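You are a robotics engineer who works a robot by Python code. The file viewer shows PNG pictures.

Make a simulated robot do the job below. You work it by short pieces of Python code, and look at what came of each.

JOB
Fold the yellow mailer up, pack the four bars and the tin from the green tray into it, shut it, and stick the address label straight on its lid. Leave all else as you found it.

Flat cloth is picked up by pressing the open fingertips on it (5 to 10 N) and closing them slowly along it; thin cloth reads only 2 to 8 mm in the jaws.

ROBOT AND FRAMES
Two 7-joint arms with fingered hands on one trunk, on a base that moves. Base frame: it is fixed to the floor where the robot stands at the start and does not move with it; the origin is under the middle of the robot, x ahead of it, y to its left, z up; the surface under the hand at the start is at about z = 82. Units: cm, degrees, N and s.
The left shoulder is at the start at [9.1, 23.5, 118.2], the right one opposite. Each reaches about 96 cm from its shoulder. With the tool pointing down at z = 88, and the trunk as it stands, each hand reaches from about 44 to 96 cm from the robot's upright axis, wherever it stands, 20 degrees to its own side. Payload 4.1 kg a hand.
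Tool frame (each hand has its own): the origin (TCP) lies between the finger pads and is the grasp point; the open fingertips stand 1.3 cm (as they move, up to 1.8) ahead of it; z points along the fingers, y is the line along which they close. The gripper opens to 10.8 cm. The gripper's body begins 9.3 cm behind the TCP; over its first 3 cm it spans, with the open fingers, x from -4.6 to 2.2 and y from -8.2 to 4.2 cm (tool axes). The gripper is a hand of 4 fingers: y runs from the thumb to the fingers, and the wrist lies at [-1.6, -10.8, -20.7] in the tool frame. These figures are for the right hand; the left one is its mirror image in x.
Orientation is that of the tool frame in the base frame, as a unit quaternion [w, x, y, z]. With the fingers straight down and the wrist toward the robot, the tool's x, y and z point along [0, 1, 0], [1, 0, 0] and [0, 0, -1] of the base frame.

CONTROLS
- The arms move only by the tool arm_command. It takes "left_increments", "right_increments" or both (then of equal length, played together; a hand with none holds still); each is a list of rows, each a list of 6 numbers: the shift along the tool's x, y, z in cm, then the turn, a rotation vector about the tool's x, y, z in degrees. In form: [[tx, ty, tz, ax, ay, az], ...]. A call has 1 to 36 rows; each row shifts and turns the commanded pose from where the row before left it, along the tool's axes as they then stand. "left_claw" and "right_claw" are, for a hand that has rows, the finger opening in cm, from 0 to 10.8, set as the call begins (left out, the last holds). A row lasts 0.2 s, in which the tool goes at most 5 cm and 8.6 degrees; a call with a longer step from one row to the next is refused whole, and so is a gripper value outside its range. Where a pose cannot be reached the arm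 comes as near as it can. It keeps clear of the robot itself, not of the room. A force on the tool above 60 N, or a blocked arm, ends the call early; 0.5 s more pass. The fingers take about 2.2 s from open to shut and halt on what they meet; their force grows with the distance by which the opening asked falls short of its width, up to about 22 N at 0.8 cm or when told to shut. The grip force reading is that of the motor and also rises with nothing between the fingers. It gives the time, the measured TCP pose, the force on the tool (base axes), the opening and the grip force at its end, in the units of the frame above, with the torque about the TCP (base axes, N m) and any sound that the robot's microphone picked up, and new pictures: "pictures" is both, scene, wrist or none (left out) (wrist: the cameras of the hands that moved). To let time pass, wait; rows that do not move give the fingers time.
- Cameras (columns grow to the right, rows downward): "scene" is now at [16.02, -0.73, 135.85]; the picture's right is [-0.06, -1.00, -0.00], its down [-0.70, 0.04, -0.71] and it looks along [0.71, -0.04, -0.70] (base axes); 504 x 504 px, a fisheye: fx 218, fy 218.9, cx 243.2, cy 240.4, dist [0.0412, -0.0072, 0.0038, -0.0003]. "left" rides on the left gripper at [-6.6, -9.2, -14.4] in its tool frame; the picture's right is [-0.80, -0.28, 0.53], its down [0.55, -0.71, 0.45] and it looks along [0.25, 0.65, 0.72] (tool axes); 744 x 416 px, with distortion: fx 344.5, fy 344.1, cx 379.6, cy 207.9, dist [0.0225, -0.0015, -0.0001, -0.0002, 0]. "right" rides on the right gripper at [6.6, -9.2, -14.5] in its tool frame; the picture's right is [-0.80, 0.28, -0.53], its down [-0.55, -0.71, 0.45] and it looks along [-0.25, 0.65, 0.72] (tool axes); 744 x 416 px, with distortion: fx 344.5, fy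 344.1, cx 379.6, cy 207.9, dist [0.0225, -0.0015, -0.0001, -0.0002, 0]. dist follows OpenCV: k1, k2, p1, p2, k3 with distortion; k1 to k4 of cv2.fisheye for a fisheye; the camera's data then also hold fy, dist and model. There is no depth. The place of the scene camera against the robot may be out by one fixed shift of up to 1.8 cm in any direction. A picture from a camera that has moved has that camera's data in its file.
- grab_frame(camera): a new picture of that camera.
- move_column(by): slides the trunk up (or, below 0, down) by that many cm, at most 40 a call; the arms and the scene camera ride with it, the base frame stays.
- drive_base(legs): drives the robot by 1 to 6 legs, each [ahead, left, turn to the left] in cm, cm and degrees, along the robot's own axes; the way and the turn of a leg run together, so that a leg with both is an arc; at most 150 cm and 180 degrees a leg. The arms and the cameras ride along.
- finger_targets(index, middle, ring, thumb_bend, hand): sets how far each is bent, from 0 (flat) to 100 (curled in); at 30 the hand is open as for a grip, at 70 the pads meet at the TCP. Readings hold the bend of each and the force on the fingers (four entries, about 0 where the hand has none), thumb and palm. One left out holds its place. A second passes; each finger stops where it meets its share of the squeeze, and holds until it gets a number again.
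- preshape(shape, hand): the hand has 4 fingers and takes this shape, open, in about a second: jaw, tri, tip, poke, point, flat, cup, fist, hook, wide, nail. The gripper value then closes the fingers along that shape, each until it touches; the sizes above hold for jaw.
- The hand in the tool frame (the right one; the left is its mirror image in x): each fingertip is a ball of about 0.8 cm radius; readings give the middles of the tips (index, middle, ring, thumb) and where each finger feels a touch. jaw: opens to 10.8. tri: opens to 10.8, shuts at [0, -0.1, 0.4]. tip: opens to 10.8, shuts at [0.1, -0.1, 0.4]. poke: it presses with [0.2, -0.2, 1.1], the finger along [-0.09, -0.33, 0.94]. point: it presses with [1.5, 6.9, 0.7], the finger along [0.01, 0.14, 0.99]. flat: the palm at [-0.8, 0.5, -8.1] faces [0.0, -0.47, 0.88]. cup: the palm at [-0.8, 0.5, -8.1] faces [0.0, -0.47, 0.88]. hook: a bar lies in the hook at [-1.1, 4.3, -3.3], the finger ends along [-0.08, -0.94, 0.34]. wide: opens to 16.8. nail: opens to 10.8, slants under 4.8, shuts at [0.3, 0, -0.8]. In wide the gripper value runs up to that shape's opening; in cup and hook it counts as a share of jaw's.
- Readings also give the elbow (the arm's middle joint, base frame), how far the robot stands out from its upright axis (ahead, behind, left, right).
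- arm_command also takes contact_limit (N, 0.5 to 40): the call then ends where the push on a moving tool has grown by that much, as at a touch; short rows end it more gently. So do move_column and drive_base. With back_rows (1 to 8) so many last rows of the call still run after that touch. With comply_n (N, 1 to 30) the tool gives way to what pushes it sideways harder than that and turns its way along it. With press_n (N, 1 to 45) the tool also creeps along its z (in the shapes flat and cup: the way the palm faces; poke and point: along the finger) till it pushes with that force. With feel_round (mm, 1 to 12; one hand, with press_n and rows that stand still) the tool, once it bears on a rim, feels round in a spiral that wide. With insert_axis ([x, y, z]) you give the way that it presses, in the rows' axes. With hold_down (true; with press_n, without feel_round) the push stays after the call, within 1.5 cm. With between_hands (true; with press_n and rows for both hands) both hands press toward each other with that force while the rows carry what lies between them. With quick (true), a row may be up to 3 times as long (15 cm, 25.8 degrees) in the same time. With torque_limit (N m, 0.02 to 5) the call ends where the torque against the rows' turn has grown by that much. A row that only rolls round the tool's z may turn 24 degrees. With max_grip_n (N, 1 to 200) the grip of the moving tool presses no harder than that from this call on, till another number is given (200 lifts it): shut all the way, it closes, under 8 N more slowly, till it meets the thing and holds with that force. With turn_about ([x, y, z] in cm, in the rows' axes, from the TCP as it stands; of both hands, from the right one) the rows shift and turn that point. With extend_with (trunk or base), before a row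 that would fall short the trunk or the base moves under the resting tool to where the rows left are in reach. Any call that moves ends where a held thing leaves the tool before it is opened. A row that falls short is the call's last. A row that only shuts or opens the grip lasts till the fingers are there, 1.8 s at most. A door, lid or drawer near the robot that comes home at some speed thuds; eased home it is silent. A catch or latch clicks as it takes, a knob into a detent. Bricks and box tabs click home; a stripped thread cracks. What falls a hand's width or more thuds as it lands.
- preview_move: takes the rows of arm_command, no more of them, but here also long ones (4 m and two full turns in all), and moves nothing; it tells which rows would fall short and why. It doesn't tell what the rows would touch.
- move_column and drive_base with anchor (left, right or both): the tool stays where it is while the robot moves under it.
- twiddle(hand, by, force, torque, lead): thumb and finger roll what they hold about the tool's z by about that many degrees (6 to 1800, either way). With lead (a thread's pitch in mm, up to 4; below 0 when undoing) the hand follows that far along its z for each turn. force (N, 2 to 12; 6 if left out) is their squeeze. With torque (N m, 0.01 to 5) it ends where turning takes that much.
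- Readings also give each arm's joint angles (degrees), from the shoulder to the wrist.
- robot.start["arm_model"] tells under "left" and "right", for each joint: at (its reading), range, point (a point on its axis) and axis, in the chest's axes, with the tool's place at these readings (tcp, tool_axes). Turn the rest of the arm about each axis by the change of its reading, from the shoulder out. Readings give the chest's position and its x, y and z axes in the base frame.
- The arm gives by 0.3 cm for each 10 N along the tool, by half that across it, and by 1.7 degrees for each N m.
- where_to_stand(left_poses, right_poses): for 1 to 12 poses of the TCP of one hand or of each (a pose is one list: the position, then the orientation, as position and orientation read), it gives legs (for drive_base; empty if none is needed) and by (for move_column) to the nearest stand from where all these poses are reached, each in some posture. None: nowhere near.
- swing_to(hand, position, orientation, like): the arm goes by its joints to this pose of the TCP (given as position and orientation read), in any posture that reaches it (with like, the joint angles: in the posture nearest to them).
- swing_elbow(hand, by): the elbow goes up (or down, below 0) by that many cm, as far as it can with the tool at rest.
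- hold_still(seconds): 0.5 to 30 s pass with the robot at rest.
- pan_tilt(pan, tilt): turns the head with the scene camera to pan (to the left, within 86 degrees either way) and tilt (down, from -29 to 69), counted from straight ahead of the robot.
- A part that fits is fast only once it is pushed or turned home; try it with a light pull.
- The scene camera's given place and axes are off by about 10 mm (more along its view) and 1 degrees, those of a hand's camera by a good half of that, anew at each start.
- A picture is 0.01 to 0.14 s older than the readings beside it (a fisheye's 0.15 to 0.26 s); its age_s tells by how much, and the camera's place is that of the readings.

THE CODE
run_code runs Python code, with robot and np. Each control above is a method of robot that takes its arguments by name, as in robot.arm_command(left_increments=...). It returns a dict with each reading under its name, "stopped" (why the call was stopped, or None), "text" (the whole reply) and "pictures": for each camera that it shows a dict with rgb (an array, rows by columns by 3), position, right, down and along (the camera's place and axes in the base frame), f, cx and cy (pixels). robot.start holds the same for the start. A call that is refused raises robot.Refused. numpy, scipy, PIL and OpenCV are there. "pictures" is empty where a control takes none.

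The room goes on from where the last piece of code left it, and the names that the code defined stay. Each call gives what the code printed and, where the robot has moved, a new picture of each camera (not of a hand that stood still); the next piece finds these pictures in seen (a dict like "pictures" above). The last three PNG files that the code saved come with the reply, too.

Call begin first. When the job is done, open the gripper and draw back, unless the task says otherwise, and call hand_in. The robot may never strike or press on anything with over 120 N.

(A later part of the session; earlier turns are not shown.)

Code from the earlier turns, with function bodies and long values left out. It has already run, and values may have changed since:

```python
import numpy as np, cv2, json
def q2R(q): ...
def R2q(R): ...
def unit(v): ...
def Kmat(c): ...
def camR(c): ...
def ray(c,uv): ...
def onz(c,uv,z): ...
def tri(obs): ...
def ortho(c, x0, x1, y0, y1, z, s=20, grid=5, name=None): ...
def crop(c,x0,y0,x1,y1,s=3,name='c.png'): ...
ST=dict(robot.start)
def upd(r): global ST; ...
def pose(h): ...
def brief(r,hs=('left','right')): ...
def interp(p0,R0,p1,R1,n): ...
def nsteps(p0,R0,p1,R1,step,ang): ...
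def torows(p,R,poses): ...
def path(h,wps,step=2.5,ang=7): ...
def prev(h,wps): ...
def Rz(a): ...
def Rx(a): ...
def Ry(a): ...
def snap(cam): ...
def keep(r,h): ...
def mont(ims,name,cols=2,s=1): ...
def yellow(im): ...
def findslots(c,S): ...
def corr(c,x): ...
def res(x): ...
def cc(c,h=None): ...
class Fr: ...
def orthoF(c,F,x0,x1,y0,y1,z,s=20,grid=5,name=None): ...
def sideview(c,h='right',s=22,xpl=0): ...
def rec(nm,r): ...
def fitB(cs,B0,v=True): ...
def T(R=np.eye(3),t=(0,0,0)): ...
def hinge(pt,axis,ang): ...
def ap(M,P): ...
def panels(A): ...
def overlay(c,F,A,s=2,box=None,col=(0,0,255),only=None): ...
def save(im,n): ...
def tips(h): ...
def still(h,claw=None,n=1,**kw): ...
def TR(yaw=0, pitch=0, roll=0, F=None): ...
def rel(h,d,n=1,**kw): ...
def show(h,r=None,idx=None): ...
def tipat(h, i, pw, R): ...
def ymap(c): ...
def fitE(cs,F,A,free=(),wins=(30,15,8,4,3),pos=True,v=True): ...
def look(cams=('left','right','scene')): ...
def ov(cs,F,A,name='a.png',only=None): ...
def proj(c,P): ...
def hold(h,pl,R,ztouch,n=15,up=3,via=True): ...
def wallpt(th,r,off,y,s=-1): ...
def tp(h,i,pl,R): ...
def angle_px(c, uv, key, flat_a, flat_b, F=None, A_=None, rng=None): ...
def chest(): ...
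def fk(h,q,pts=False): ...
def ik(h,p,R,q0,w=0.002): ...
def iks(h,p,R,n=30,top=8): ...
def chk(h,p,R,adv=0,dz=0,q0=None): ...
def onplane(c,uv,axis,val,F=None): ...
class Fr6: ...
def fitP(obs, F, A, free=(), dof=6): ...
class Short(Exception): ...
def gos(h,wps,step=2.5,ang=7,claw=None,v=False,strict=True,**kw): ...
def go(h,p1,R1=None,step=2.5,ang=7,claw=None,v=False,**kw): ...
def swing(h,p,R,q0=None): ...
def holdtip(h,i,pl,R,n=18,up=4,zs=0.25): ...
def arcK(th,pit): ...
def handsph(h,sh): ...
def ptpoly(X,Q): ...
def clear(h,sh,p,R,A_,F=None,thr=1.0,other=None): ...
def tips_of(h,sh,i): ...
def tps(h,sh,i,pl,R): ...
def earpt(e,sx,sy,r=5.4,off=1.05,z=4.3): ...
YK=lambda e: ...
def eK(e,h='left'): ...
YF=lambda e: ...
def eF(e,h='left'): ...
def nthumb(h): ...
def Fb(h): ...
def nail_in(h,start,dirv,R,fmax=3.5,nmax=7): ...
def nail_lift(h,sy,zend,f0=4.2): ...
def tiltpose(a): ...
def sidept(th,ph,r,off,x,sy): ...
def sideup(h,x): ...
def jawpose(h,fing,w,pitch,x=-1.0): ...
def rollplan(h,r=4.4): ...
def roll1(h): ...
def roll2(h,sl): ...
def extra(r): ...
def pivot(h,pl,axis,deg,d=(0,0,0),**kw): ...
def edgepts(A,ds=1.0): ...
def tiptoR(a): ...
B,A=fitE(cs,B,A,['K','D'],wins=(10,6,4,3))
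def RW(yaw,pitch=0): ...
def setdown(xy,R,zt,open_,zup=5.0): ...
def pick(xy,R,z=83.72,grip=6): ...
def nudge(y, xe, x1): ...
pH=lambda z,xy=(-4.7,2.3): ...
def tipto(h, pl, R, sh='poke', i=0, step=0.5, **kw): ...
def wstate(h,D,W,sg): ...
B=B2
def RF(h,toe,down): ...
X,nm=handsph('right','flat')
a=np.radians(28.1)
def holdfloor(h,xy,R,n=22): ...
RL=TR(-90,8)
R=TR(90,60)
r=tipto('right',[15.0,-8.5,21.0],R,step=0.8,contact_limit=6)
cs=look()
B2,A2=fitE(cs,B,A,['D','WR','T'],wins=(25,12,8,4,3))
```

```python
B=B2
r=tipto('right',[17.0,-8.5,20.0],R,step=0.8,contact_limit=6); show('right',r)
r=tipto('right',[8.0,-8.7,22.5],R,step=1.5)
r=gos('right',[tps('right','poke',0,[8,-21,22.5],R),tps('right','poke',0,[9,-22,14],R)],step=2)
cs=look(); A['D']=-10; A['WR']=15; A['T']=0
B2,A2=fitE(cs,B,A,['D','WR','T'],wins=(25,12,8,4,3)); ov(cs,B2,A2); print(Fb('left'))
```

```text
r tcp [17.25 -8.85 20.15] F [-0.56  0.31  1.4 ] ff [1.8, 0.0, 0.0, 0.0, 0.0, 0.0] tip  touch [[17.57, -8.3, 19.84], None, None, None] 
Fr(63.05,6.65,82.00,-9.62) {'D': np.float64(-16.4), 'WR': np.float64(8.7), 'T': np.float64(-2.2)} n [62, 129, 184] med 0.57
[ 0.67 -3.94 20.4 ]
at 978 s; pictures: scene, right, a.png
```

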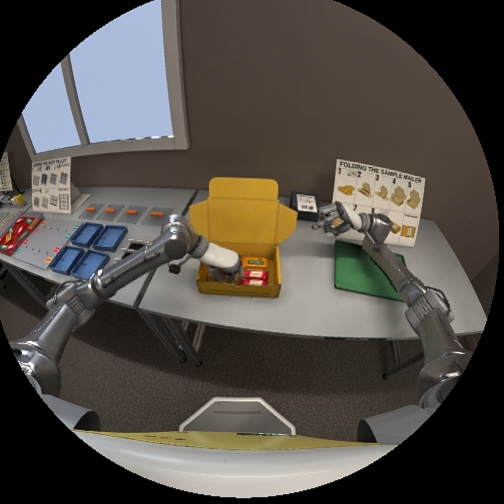

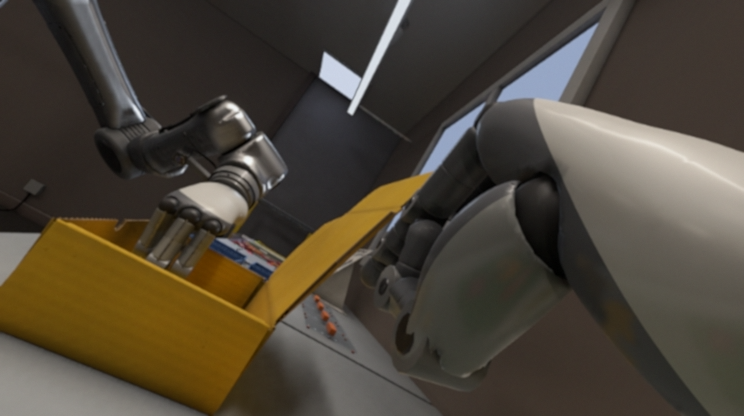

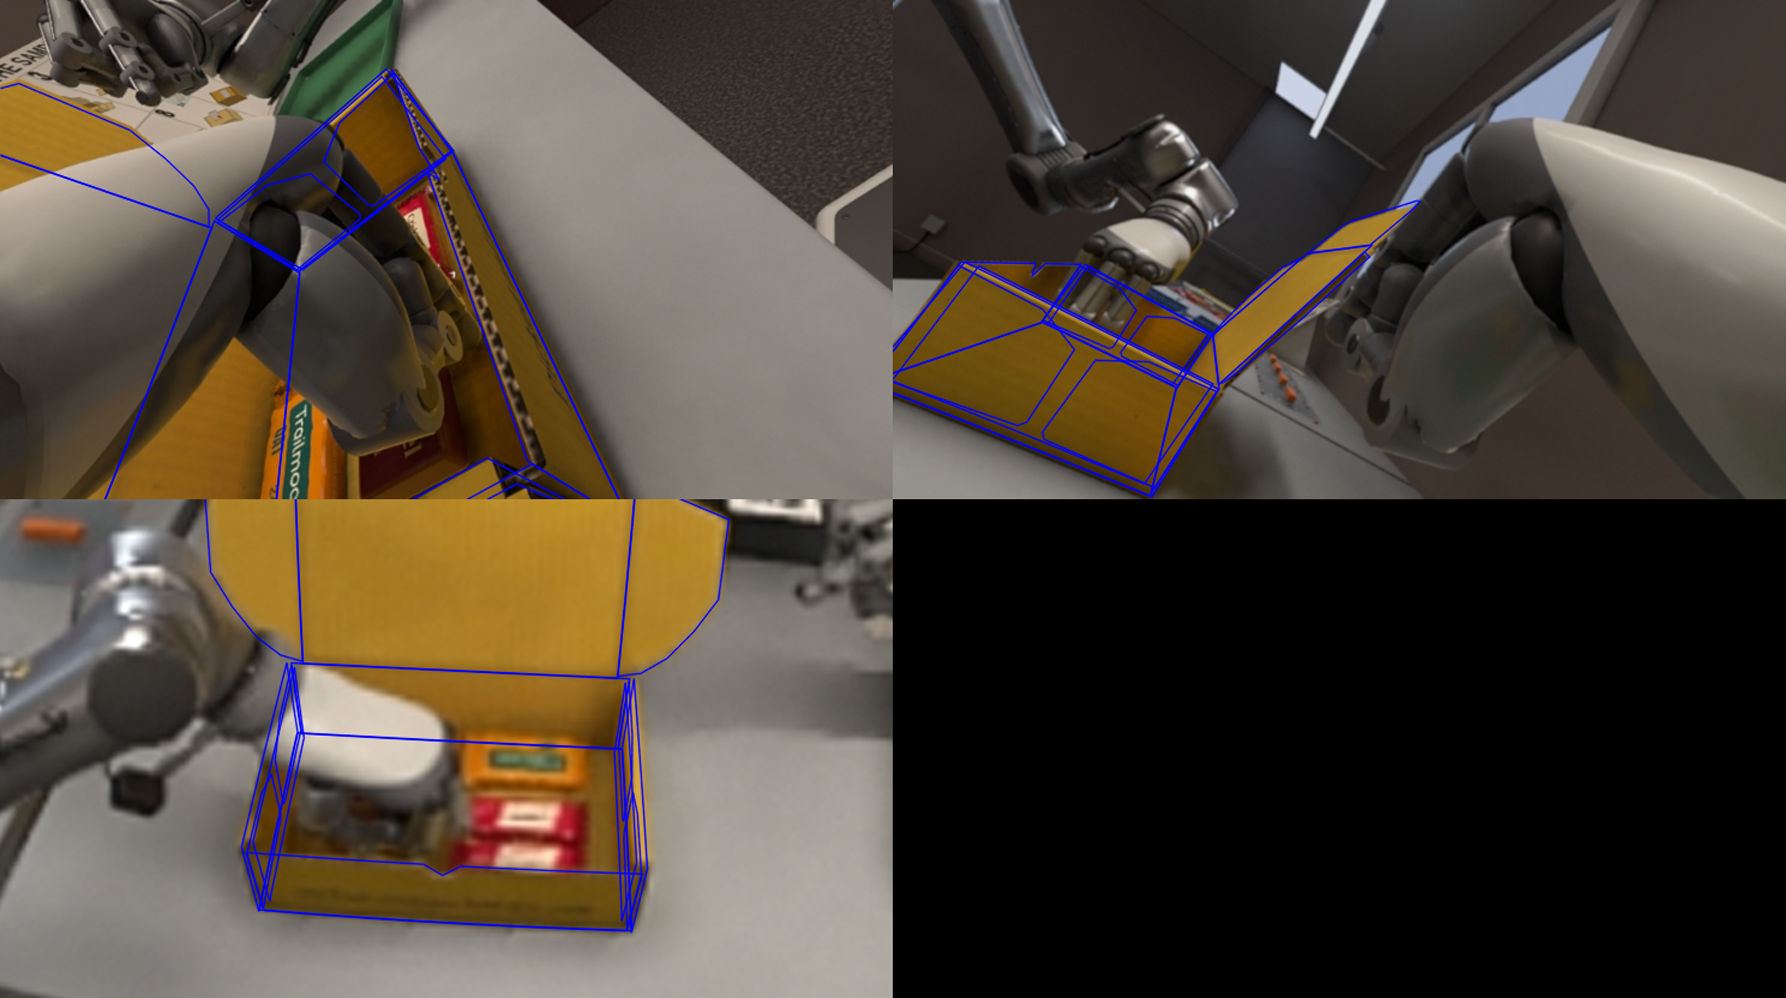

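```python
B=B2
def wp(sg,D,W,rho=4.7,s=7.0,off=0.95):
    d=np.radians(D); w=np.radians(W)
    u=rho*np.sin(w)-off*np.cos(w); v=rho*np.cos(w)+off*np.sin(w)
    return np.array([7.6-s*np.sin(d)-u*np.cos(d),sg*(10.5+v),7.2+s*np.cos(d)-u*np.sin(d)])
def tippath(h,pls,Rs,i=0,step=0.5,**kw):
    p,Rm=pose(h); tl=Rm.T@(tips(h)[i]-p)
    return gos(h,[(B.w(pl)-R_@tl,R_) for pl,R_ in zip(pls,Rs)],step=step,**kw)
R=TR(90,60)
p0=wp(-1,-16,8,off=2.6); print(p0)
r=tippath('right',[p0+[0,-5,0],p0],[R,R],step=1.5,contact_limit=3); print(r['stopped'])
path=[(-16,10),(-6,24),(0,37),(1,50),(-2,65)]
r=tippath('right',[wp(-1,*a) for a in path],[R]*5,step=0.5,contact_limit=8)
print(r['stopped']); show('right',r); print(Fb('left'))
cs=look(); A['D']=0; A['WR']=62; A['T']=0
B2,A2=fitE(cs,B,A,['D','WR'],wins=(25,12,8,4,3)); ov(cs,B2,A2); wstate('right',A2['D'],A2['WR'],-1)
```

```text
[ 11.38 -15.52  13.4 ]
None
Traceback (most recent call last):
  File "code139", line 13, in <module>
    r=tippath('right',[wp(-1,*a) for a in path],[R]*5,step=0.5,contact_limit=8)
  File "code139", line 8, in tippath
    return gos(h,[(B.w(pl)-R_@tl,R_) for pl,R_ in zip(pls,Rs)],step=step,**kw)
  File "code50", line 4, in gos
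    ps=path(h,wps,step,ang); rows=torows(*pose(h),ps)
TypeError: 'list' object is not callable
at 982 s; pictures: scene, right
```

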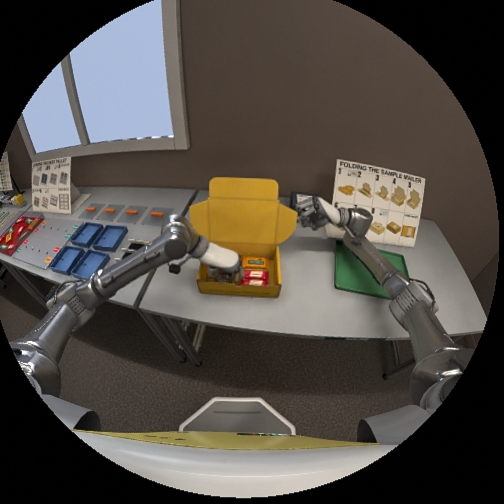

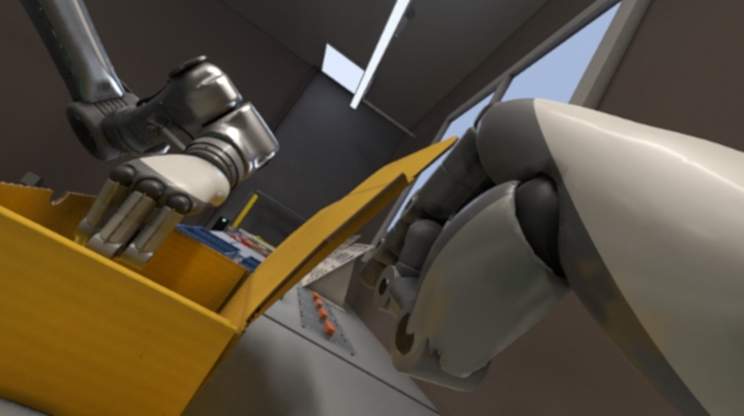

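```python
from scipy.spatial.transform import Rotation as _Rot
def path(h,wps,step=2.5,ang=7):
    p,R=pose(h); out=[]
    for p1,R1 in wps:
        p1=np.array(p1,float)
        if R1 is None: R1=R
        rv=_Rot.from_matrix(R.T@R1).as_rotvec()
        n=int(max(1,np.ceil(np.linalg.norm(p1-p)/step),np.ceil(np.degrees(np.linalg.norm(rv))/ang)))
        for k in range(1,n+1):
            out.append((p+(p1-p)*k/n,R@_Rot.from_rotvec(rv*k/n).as_matrix()))
        p,R=p1,R1
    return out
pp,RR=pose('right'); print(np.round(torows(pp,RR,path('right',[(pp+RR@[1,2,0],RR@Rz(5))],1.5,7)),2))
seq=[(-16,10),(-6,24),(0,37),(1,50),(-2,65)]
r=tippath('right',[wp(-1,*a) for a in seq],[R]*5,step=0.5,contact_limit=8)
print(r['stopped']); show('right',r); print(Fb('left'))
cs=look(); A['D']=0; A['WR']=62; A['T']=0
B2,A2=fitE(cs,B,A,['D','WR'],wins=(25,12,8,4,3)); ov(cs,B2,A2); wstate('right',A2['D'],A2['WR'],-1)
```

```text
[[ 0.5   1.   -0.    0.   -0.    2.5 ]
 [ 0.54  0.98  0.   -0.    0.    2.5 ]]
None
r tcp [  4.19 -13.9   14.42] F [ 0.4  -1.15 -1.  ] ff [2.2, 0.0, 0.0, 0.1, 0.1, 0.0] tip  touch [[3.67, -12.63, 14.07], None, None, None] 
[-0.35 -4.52 21.1 ]
Fr(63.02,6.56,82.00,-9.65) {'D': np.float64(1.1), 'WR': np.float64(62.4)} n [70, 72, 191] med 0.59
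s 7.2 u 3.5 v 3.1 rho 4.5 off 1.2
at 986 s; pictures: scene, right, a.png
```

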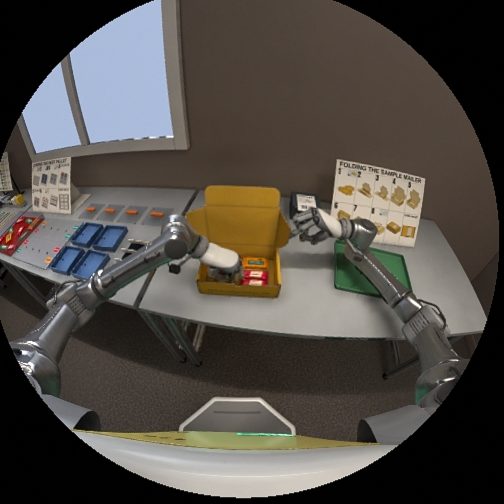

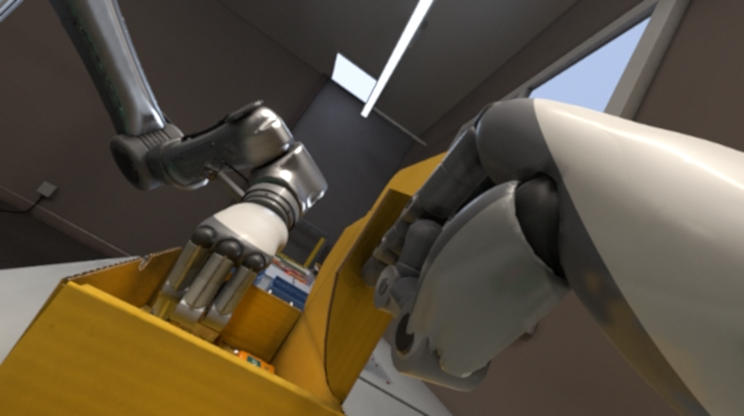

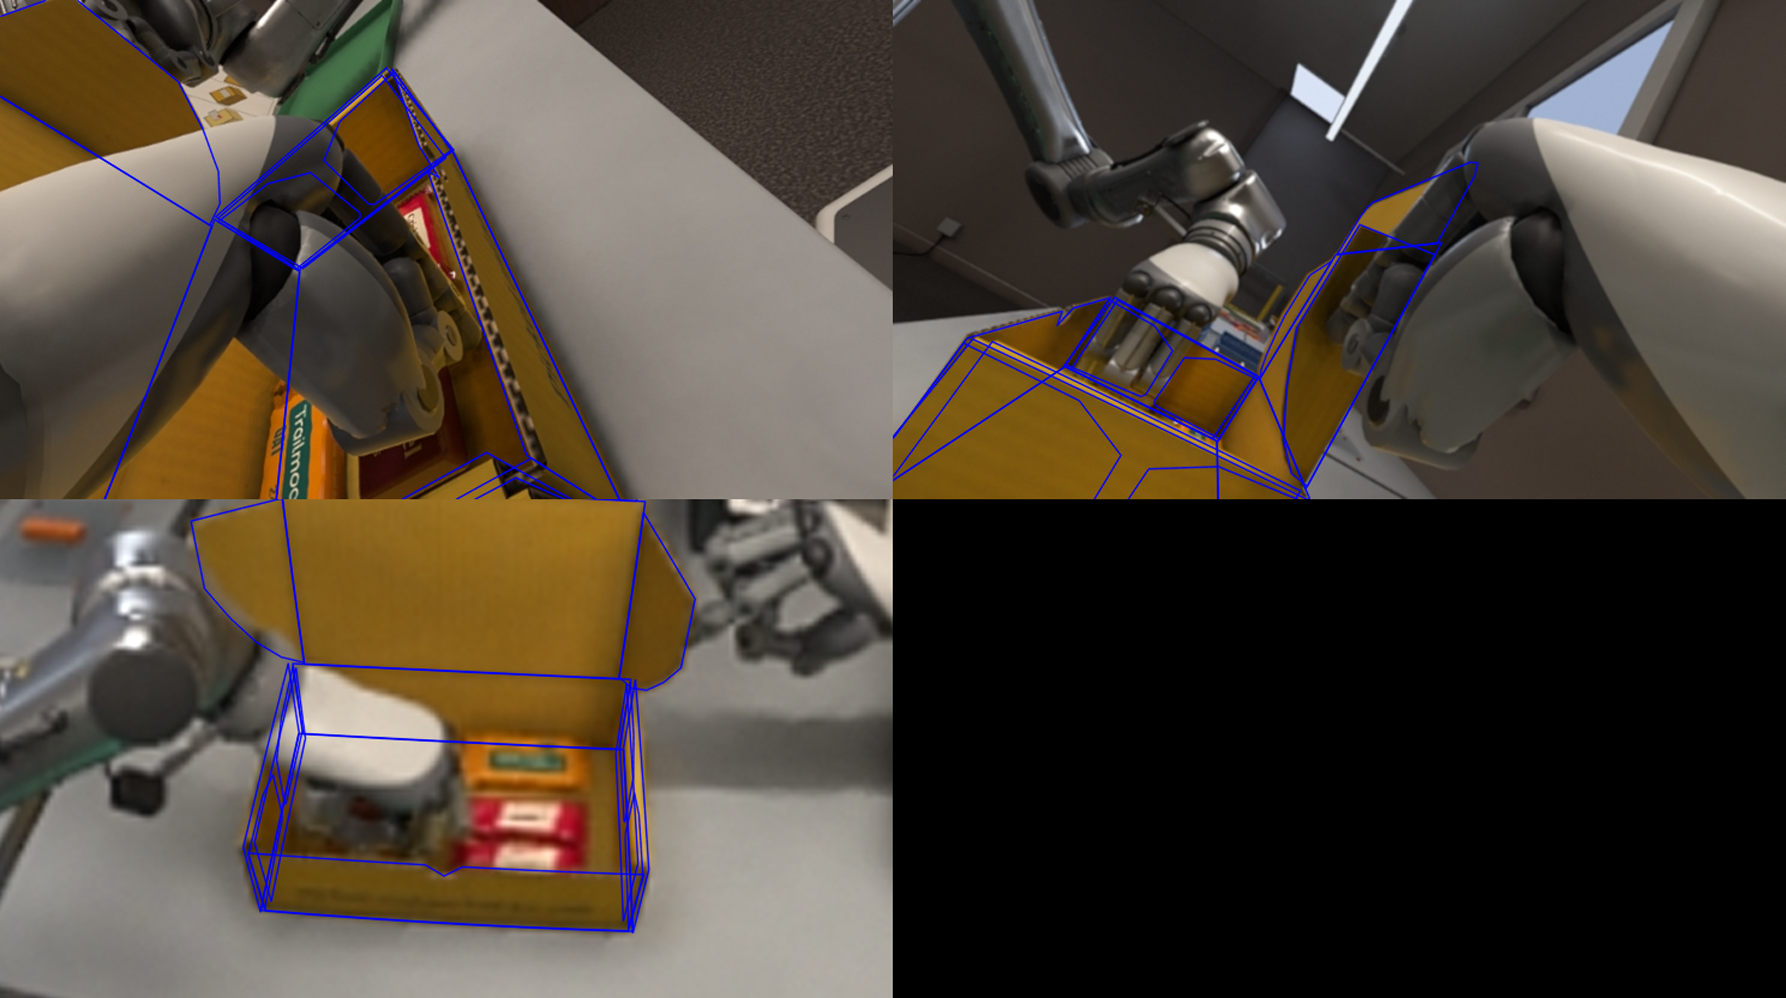

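```python
B=B2
seq=[(-2,80),(-5,95),(-8,106),(-10,116)]
r=tippath('right',[wp(-1,*a,rho=4.5,off=1.1) for a in seq],[TR(y,60) for y in (84,76,70,66)],step=0.5,contact_limit=8)
print(r['stopped']); show('right',r); print(Fb('left'))
cs=look(); A['D']=-10; A['WR']=114; A['T']=0
B2,A2=fitE(cs,B,A,['D','WR'],wins=(20,12,8,4,3)); ov(cs,B2,A2,name='a1.png'); wstate('right',A2['D'],A2['WR'],-1)
r=tippath('right',[wp(-1,-8,95,rho=4.5,off=1.1),wp(-1,-8,70,rho=4.5,off=1.1),np.array([4,-19,15.])],[TR(70,60)]*3,step=1.0)
r=robot.hold_still(seconds=2); upd(r)
cs=look(); A['D']=-10; A['WR']=80
B2,A2=fitE(cs,B,A,['D','WR'],wins=(20,12,8,4,3)); ov(cs,B2,A2)
```

```text
None
r tcp [ 4.46 -9.9  15.19] F [ 0.02 -1.32  0.2 ] ff [1.7, 0.0, 0.0, 0.0, 0.0, 0.0] tip  touch [[4.34, -8.55, 14.76], None, None, None] 
[-0.2  -3.58 21.5 ]
Fr(63.05,6.68,82.00,-9.51) {'D': np.float64(-8.1), 'WR': np.float64(111.7)} n [66, 41, 180] med 0.58
s 7.3 u 4.4 v -1.0 rho 4.4 off 0.7
Fr(63.05,6.71,82.00,-9.61) {'D': np.float64(-8.0), 'WR': np.float64(72.8)} n [67, 61, 192] med 0.57
at 994 s; pictures: scene, right, a1.png, a.png
```

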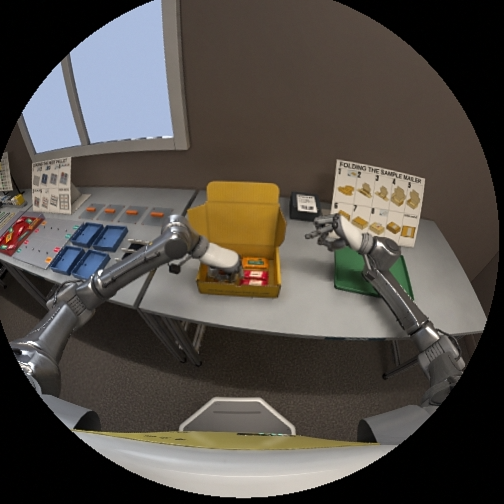

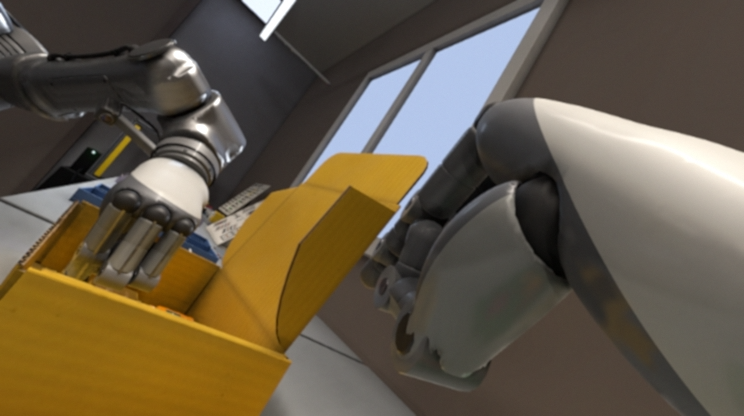

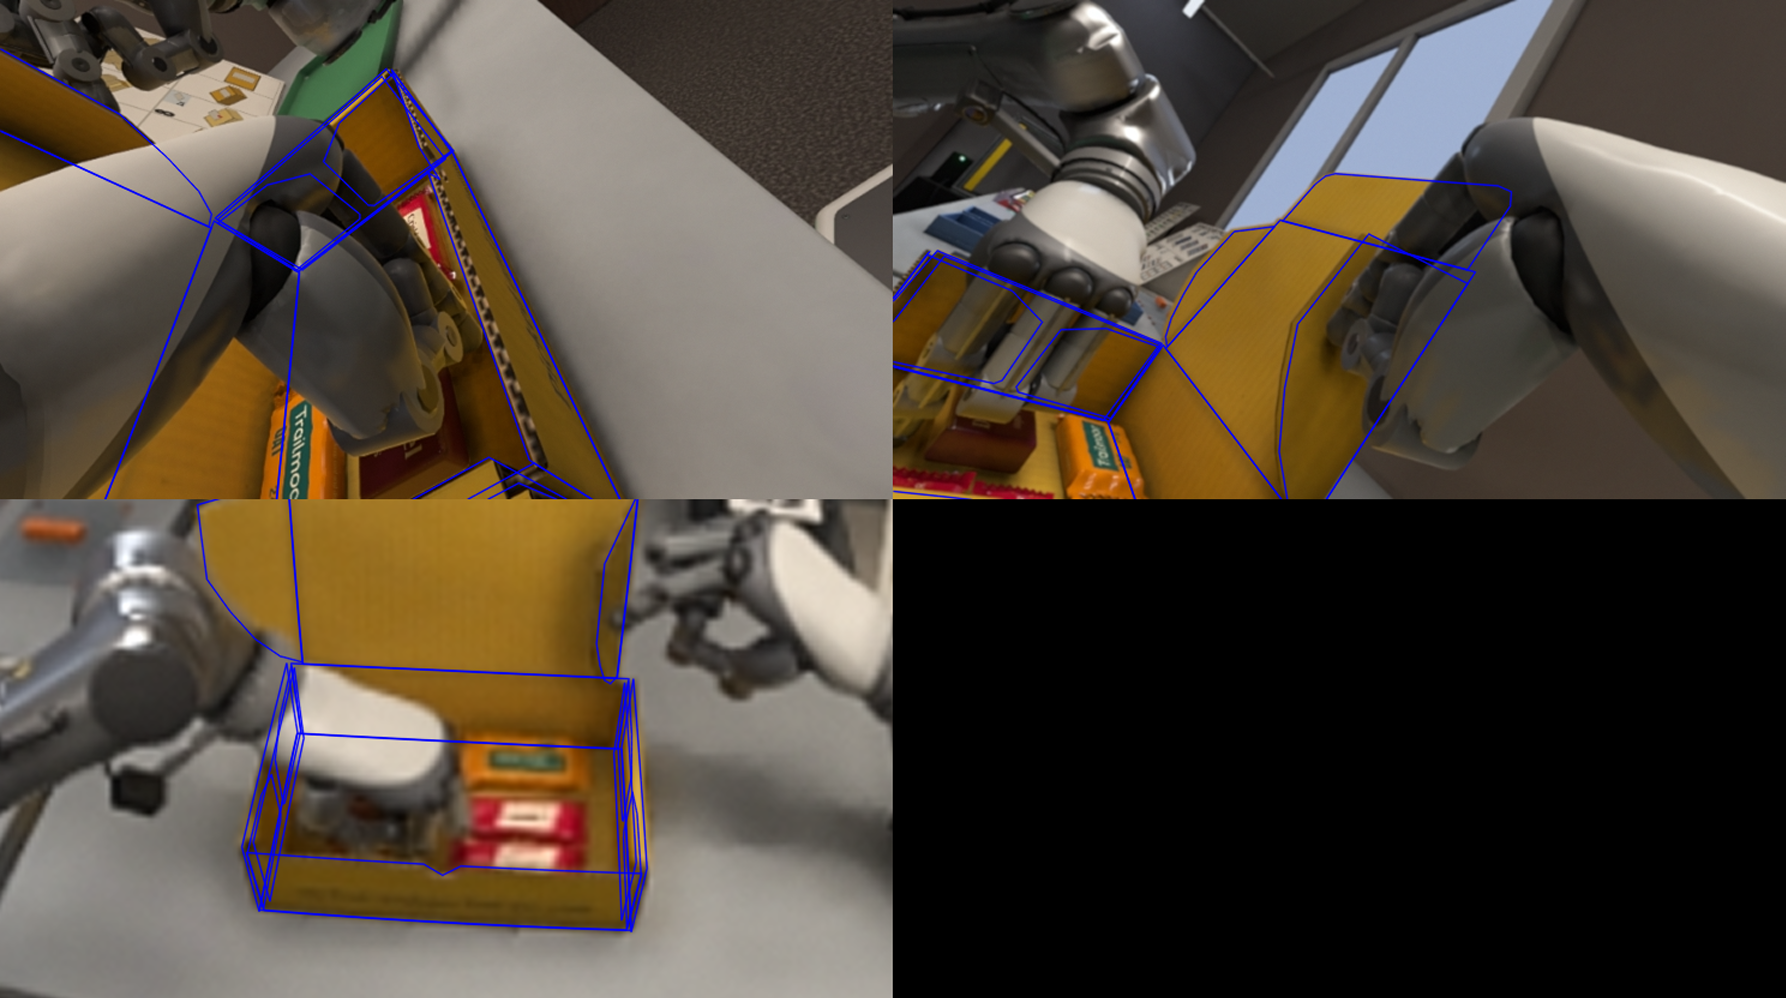

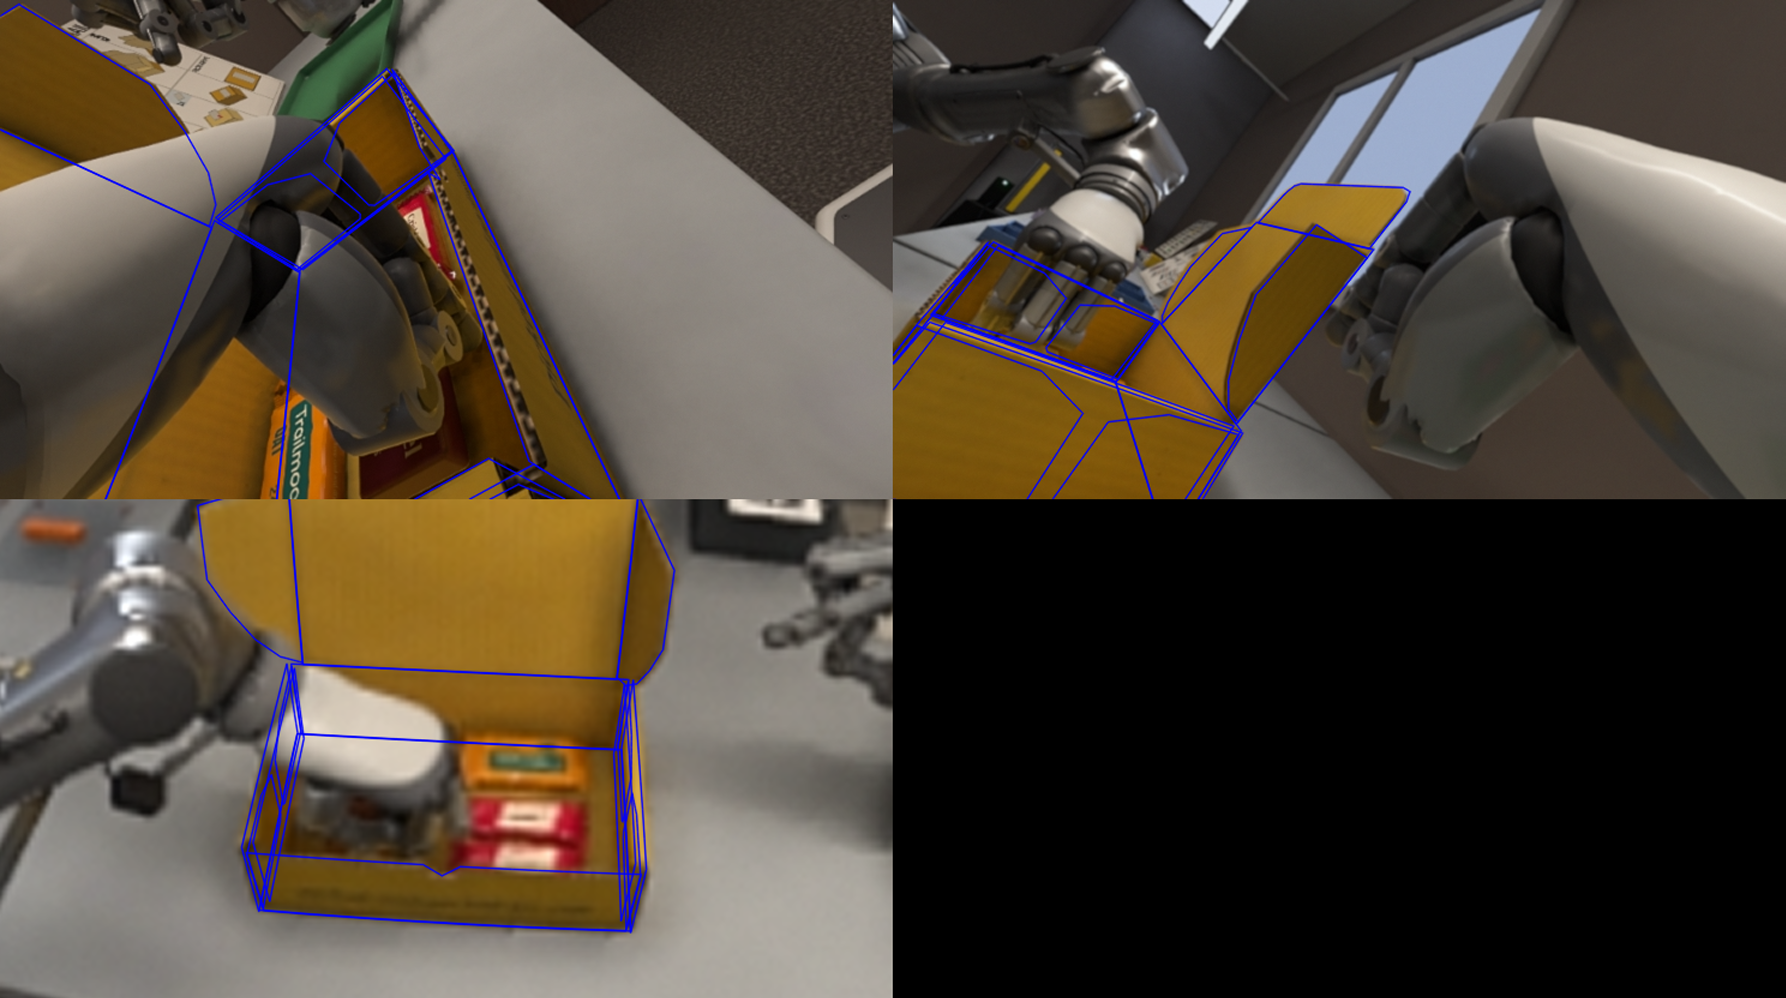

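```python
B=B2
A['WR']=133; A['D']=-12
print(clear('right','poke',tps('right','poke',0,wp(-1,-12,135,rho=4.5,off=1.0),TR(48,60))[0],TR(48,60),A,thr=1.5,other=('poke',)))
seq=[(-8,72),(-8,95),(-8,112),(-10,125),(-12,136)]
r=tippath('right',[wp(-1,*a,rho=4.4,off=1.0) for a in seq],[TR(y,60) for y in (70,68,64,57,52)],step=0.6,contact_limit=8)
print(r['stopped']); show('right',r); print(Fb('left'))
cs=look(); 
B2,A2=fitE(cs,B,A,['D','WR'],wins=(20,12,8,4,3)); ov(cs,B2,A2,name='a1.png'); wstate('right',A2['D'],A2['WR'],-1)
r=tippath('right',[wp(-1,-10,115,rho=4.5,off=1.1),wp(-1,-8,85,rho=4.5,off=1.1),np.array([4,-19,15.])],[TR(60,60),TR(68,60),TR(70,60)],step=1.0)
r=robot.hold_still(seconds=2); upd(r)
cs=look(); A['D']=-10; A['WR']=90
B2,A2=fitE(cs,B,A,['D','WR'],wins=(20,12,8,4,3)); ov(cs,B2,A2)
```

```text
WR:i3 0.0,i2 0.9
None
r tcp [ 5.32 -8.49 14.89] F [-1.87 -3.36  0.8 ] ff [2.6, 0.0, 0.0, 0.1, 0.1, 0.0] tip  touch [[5.74, -7.12, 14.71], None, None, None] 
[ 0.7  -4.14 21.  ]
Fr(63.07,6.70,82.00,-9.49) {'D': np.float64(-13.7), 'WR': np.float64(132.6)} n [62, 27, 177] med 0.66
s 6.9 u 3.9 v -2.5 rho 4.6 off 0.8
Fr(63.06,6.72,82.00,-9.51) {'D': np.float64(-10.7), 'WR': np.float64(84.3)} n [67, 68, 193] med 0.65
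at 1004 s; pictures: scene, a1.png, a.png
```

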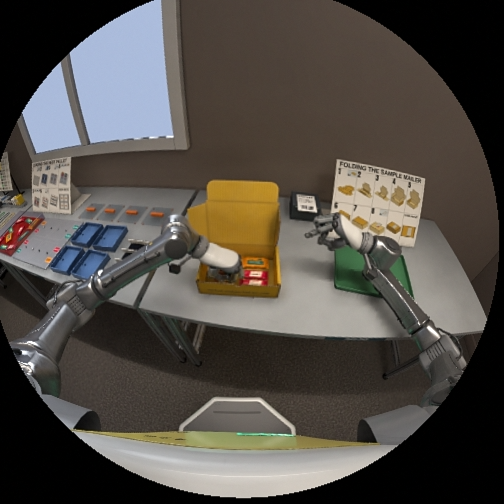

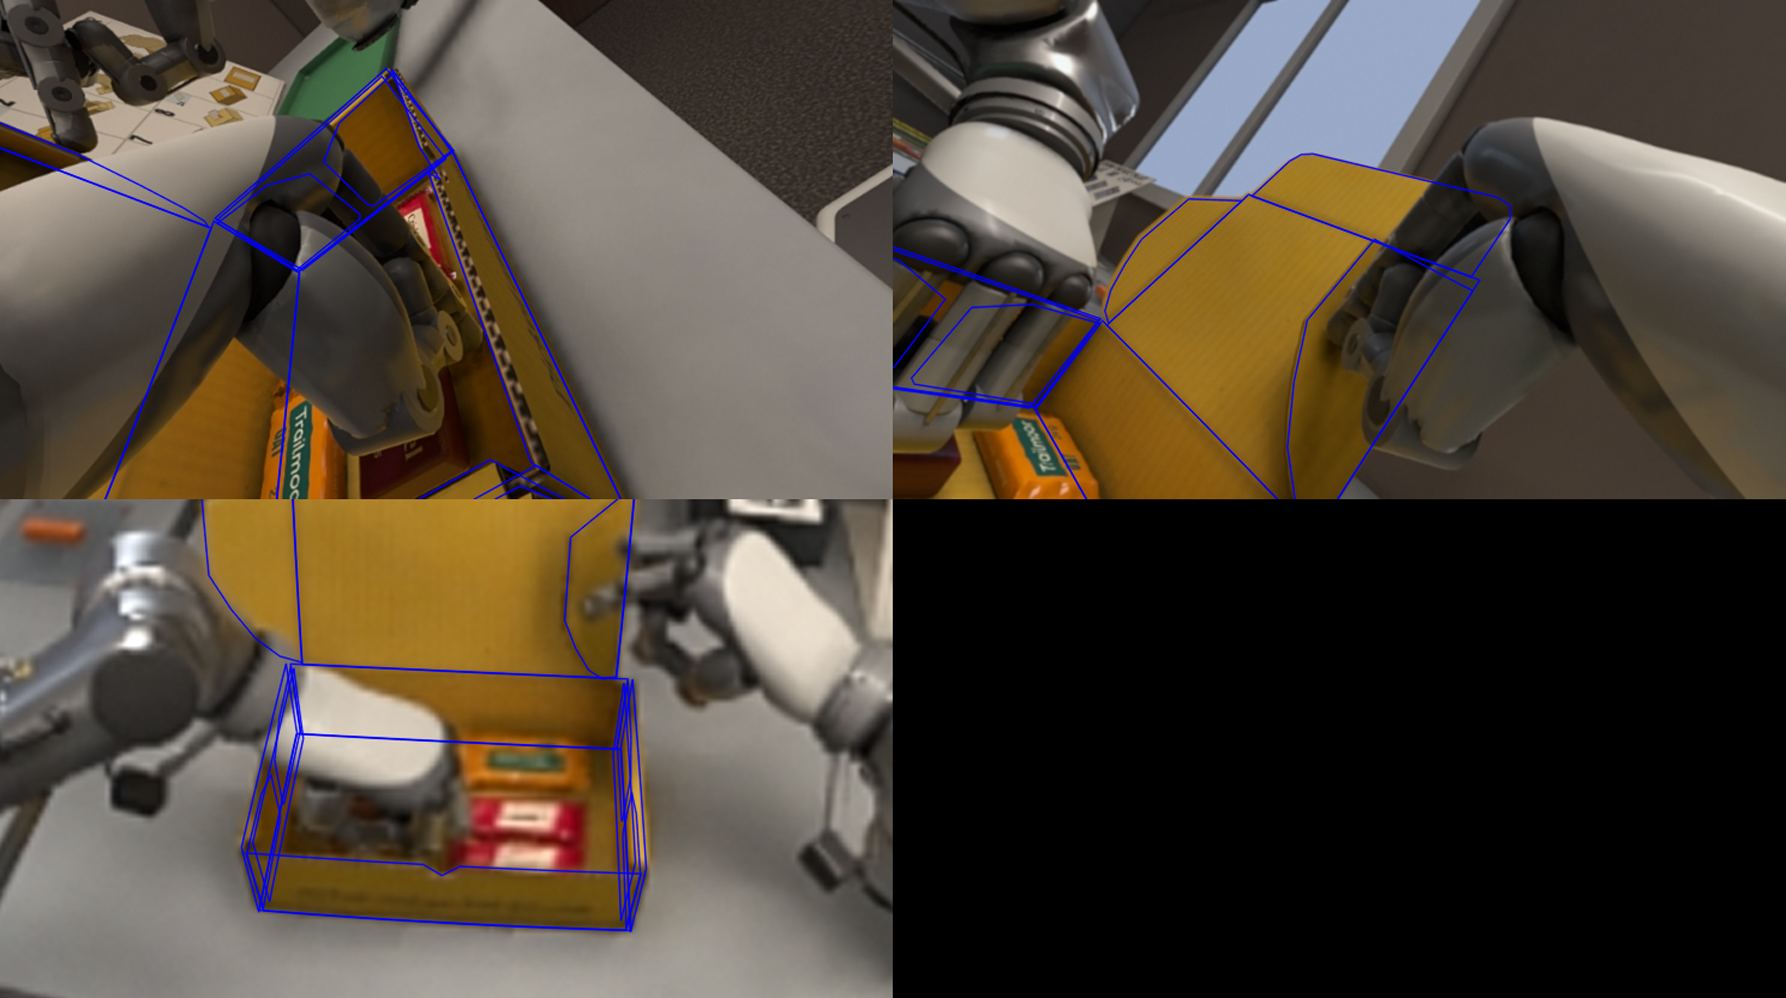

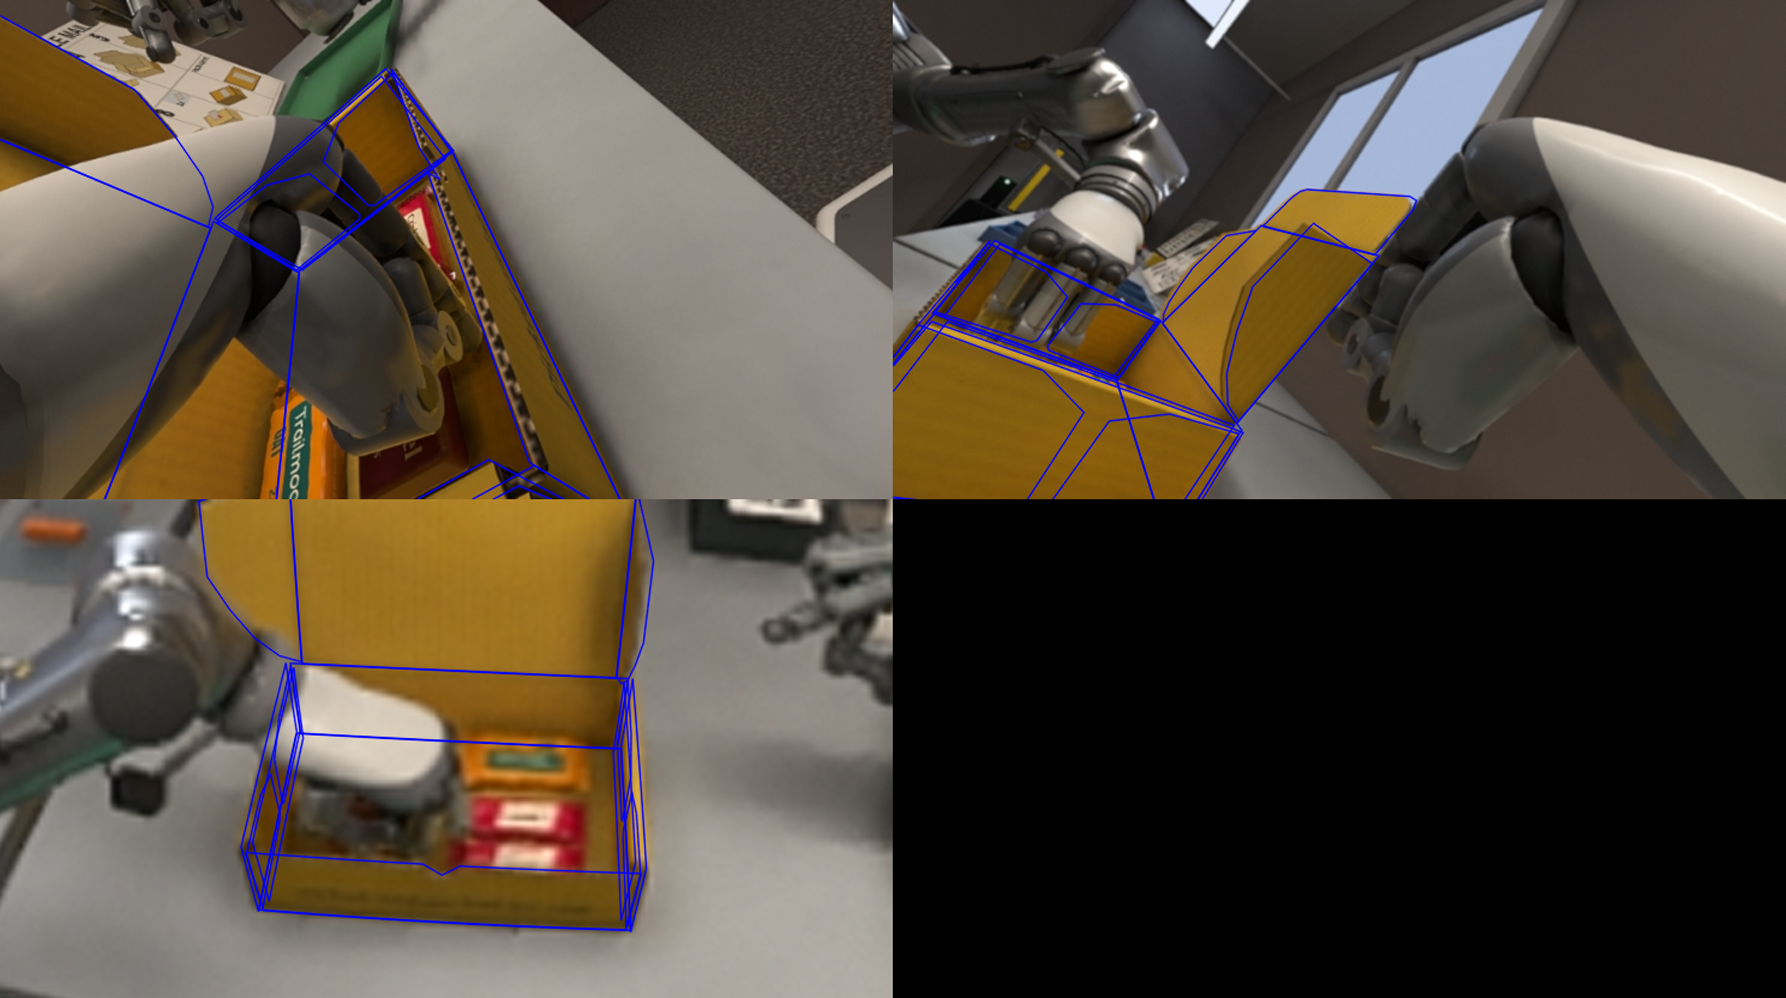

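```python
B=B2; A['WR']=90; A['D']=-10.7
for yaw,pit in [(90,5),(84,5),(78,5)]:
    R=TR(yaw,pit); p=tps('right','poke',0,[-4.5,2.3,1.0],R)[0]
    print(yaw,clear('right','poke',p,R,A,thr=2),chk('right',p,R))
for pl,y in [(wp(1,-11,0,off=2.6),-90),(wp(1,-2,65),-90),(wp(1,-12,135),-52)]:
    R=TR(y,60); p=tps('left','poke',0,pl,R)[0]; print(chk('left',p,R))
r=rel('left',[0,0,0.8],3)
r=tipto('left',[-4.3,2.3,12],RL,step=2)
r=gos('left',[(B.w([-4,22,17]),TR(-85,20)),(B.w([3,23,16]),TR(-90,60))])
print(ST['left_joint angles'],ST['left_elbow'])
```

```text
90 floor:i3 -0.2,i2 1.2 | F:t1 1.6,i1 1.7,i2 1.8 | WR:wrist 1.0 | table:i3 0.2 e=0.0 m=29 q=[ 49  37 -52  93 -96  59 143] elbow=[ 40 -30  99] wrist=[ 59  -3 103]
84 floor:i3 -0.2,i2 1.2 | F:t1 1.1,t2 1.3,t3 1.6 | table:i3 0.2 e=0.0 m=21 q=[  46   35  -48   96 -103   61  151] elbow=[ 39 -30  98] wrist=[ 57  -3 103]
78 floor:i3 -0.2,i2 1.2 | F:t1 0.6,t2 0.8,t3 1.3 | table:i3 0.2 e=0.0 m=14 q=[  42   33  -43   98 -111   64  158] elbow=[ 37 -29  95] wrist=[ 56  -3 103]
e=0.0 m=23 q=[ 47  25   1  58 121 -92 -74] elbow=[49 46 97] wrist=[83 43 97]
e=0.0 m=32 q=[ 33  27   0  84 123 -83 -64] elbow=[42 49 91] wrist=[75 42 97]
e=0.0 m=24 q=[ 17  26 -15 120  74 -32 -31] elbow=[32 51 85] wrist=[60 35 98]
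[32.2, 39.1, -0.8, 80.0, 135.6, -86.5, -68.2] [41.18, 56.63, 94.55]
at 1010 s; pictures: scene, left
```

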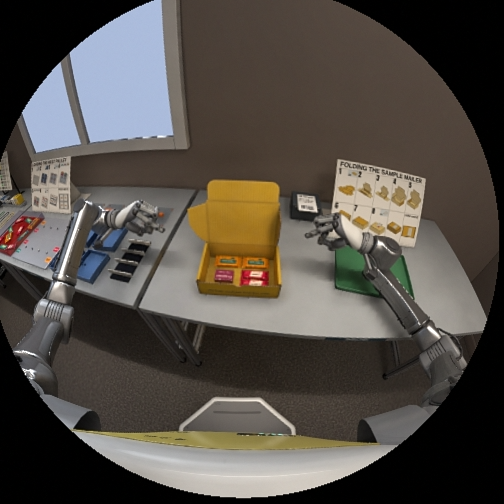

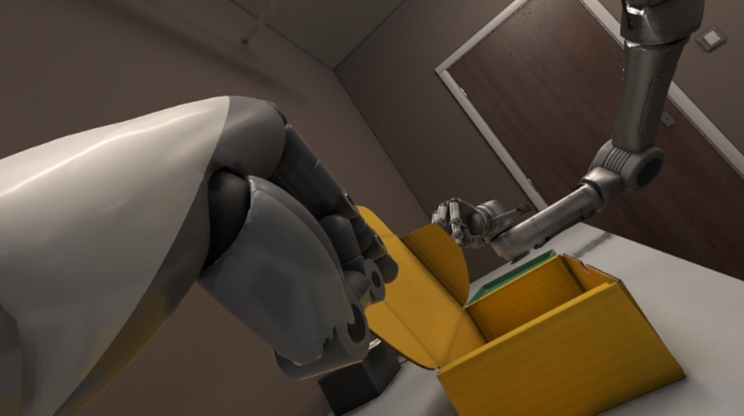

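```python
r=robot.swing_elbow(hand='left',by=7); upd(r); print(ST['left_joint angles'],ST['left_elbow'])
RR=TR(84,5)
r=gos('right',[(B.w([-4,-19,16]),TR(80,40)),(B.w([-5,-6,15]),TR(84,12))])
r=tipto('right',[-4.6,2.3,10],RR,step=2)
print(ST['right_joint angles'],ST['right_elbow'])
cs=look(); A['WR']=90
B,A2=fitE(cs,B,A,['D','WR','WL'],wins=(12,8,4,3)); ov(cs,B,A2)
```

```text
[37.9, 52.2, -22.6, 76.8, 154.7, -78.3, -81.5] [42.24, 61.4, 101.31]
[70.0, 49.3, -71.1, 102.6, -84.9, 44.7, 159.8] [43.35, -33.43, 113.82]
Fr(63.02,6.66,82.00,-9.17) {'D': np.float64(-8.0), 'WR': np.float64(87.0), 'WL': np.float64(-1.1)} n [107, 56, 183] med 0.61
at 1015 s; pictures: scene, right, a.png
```

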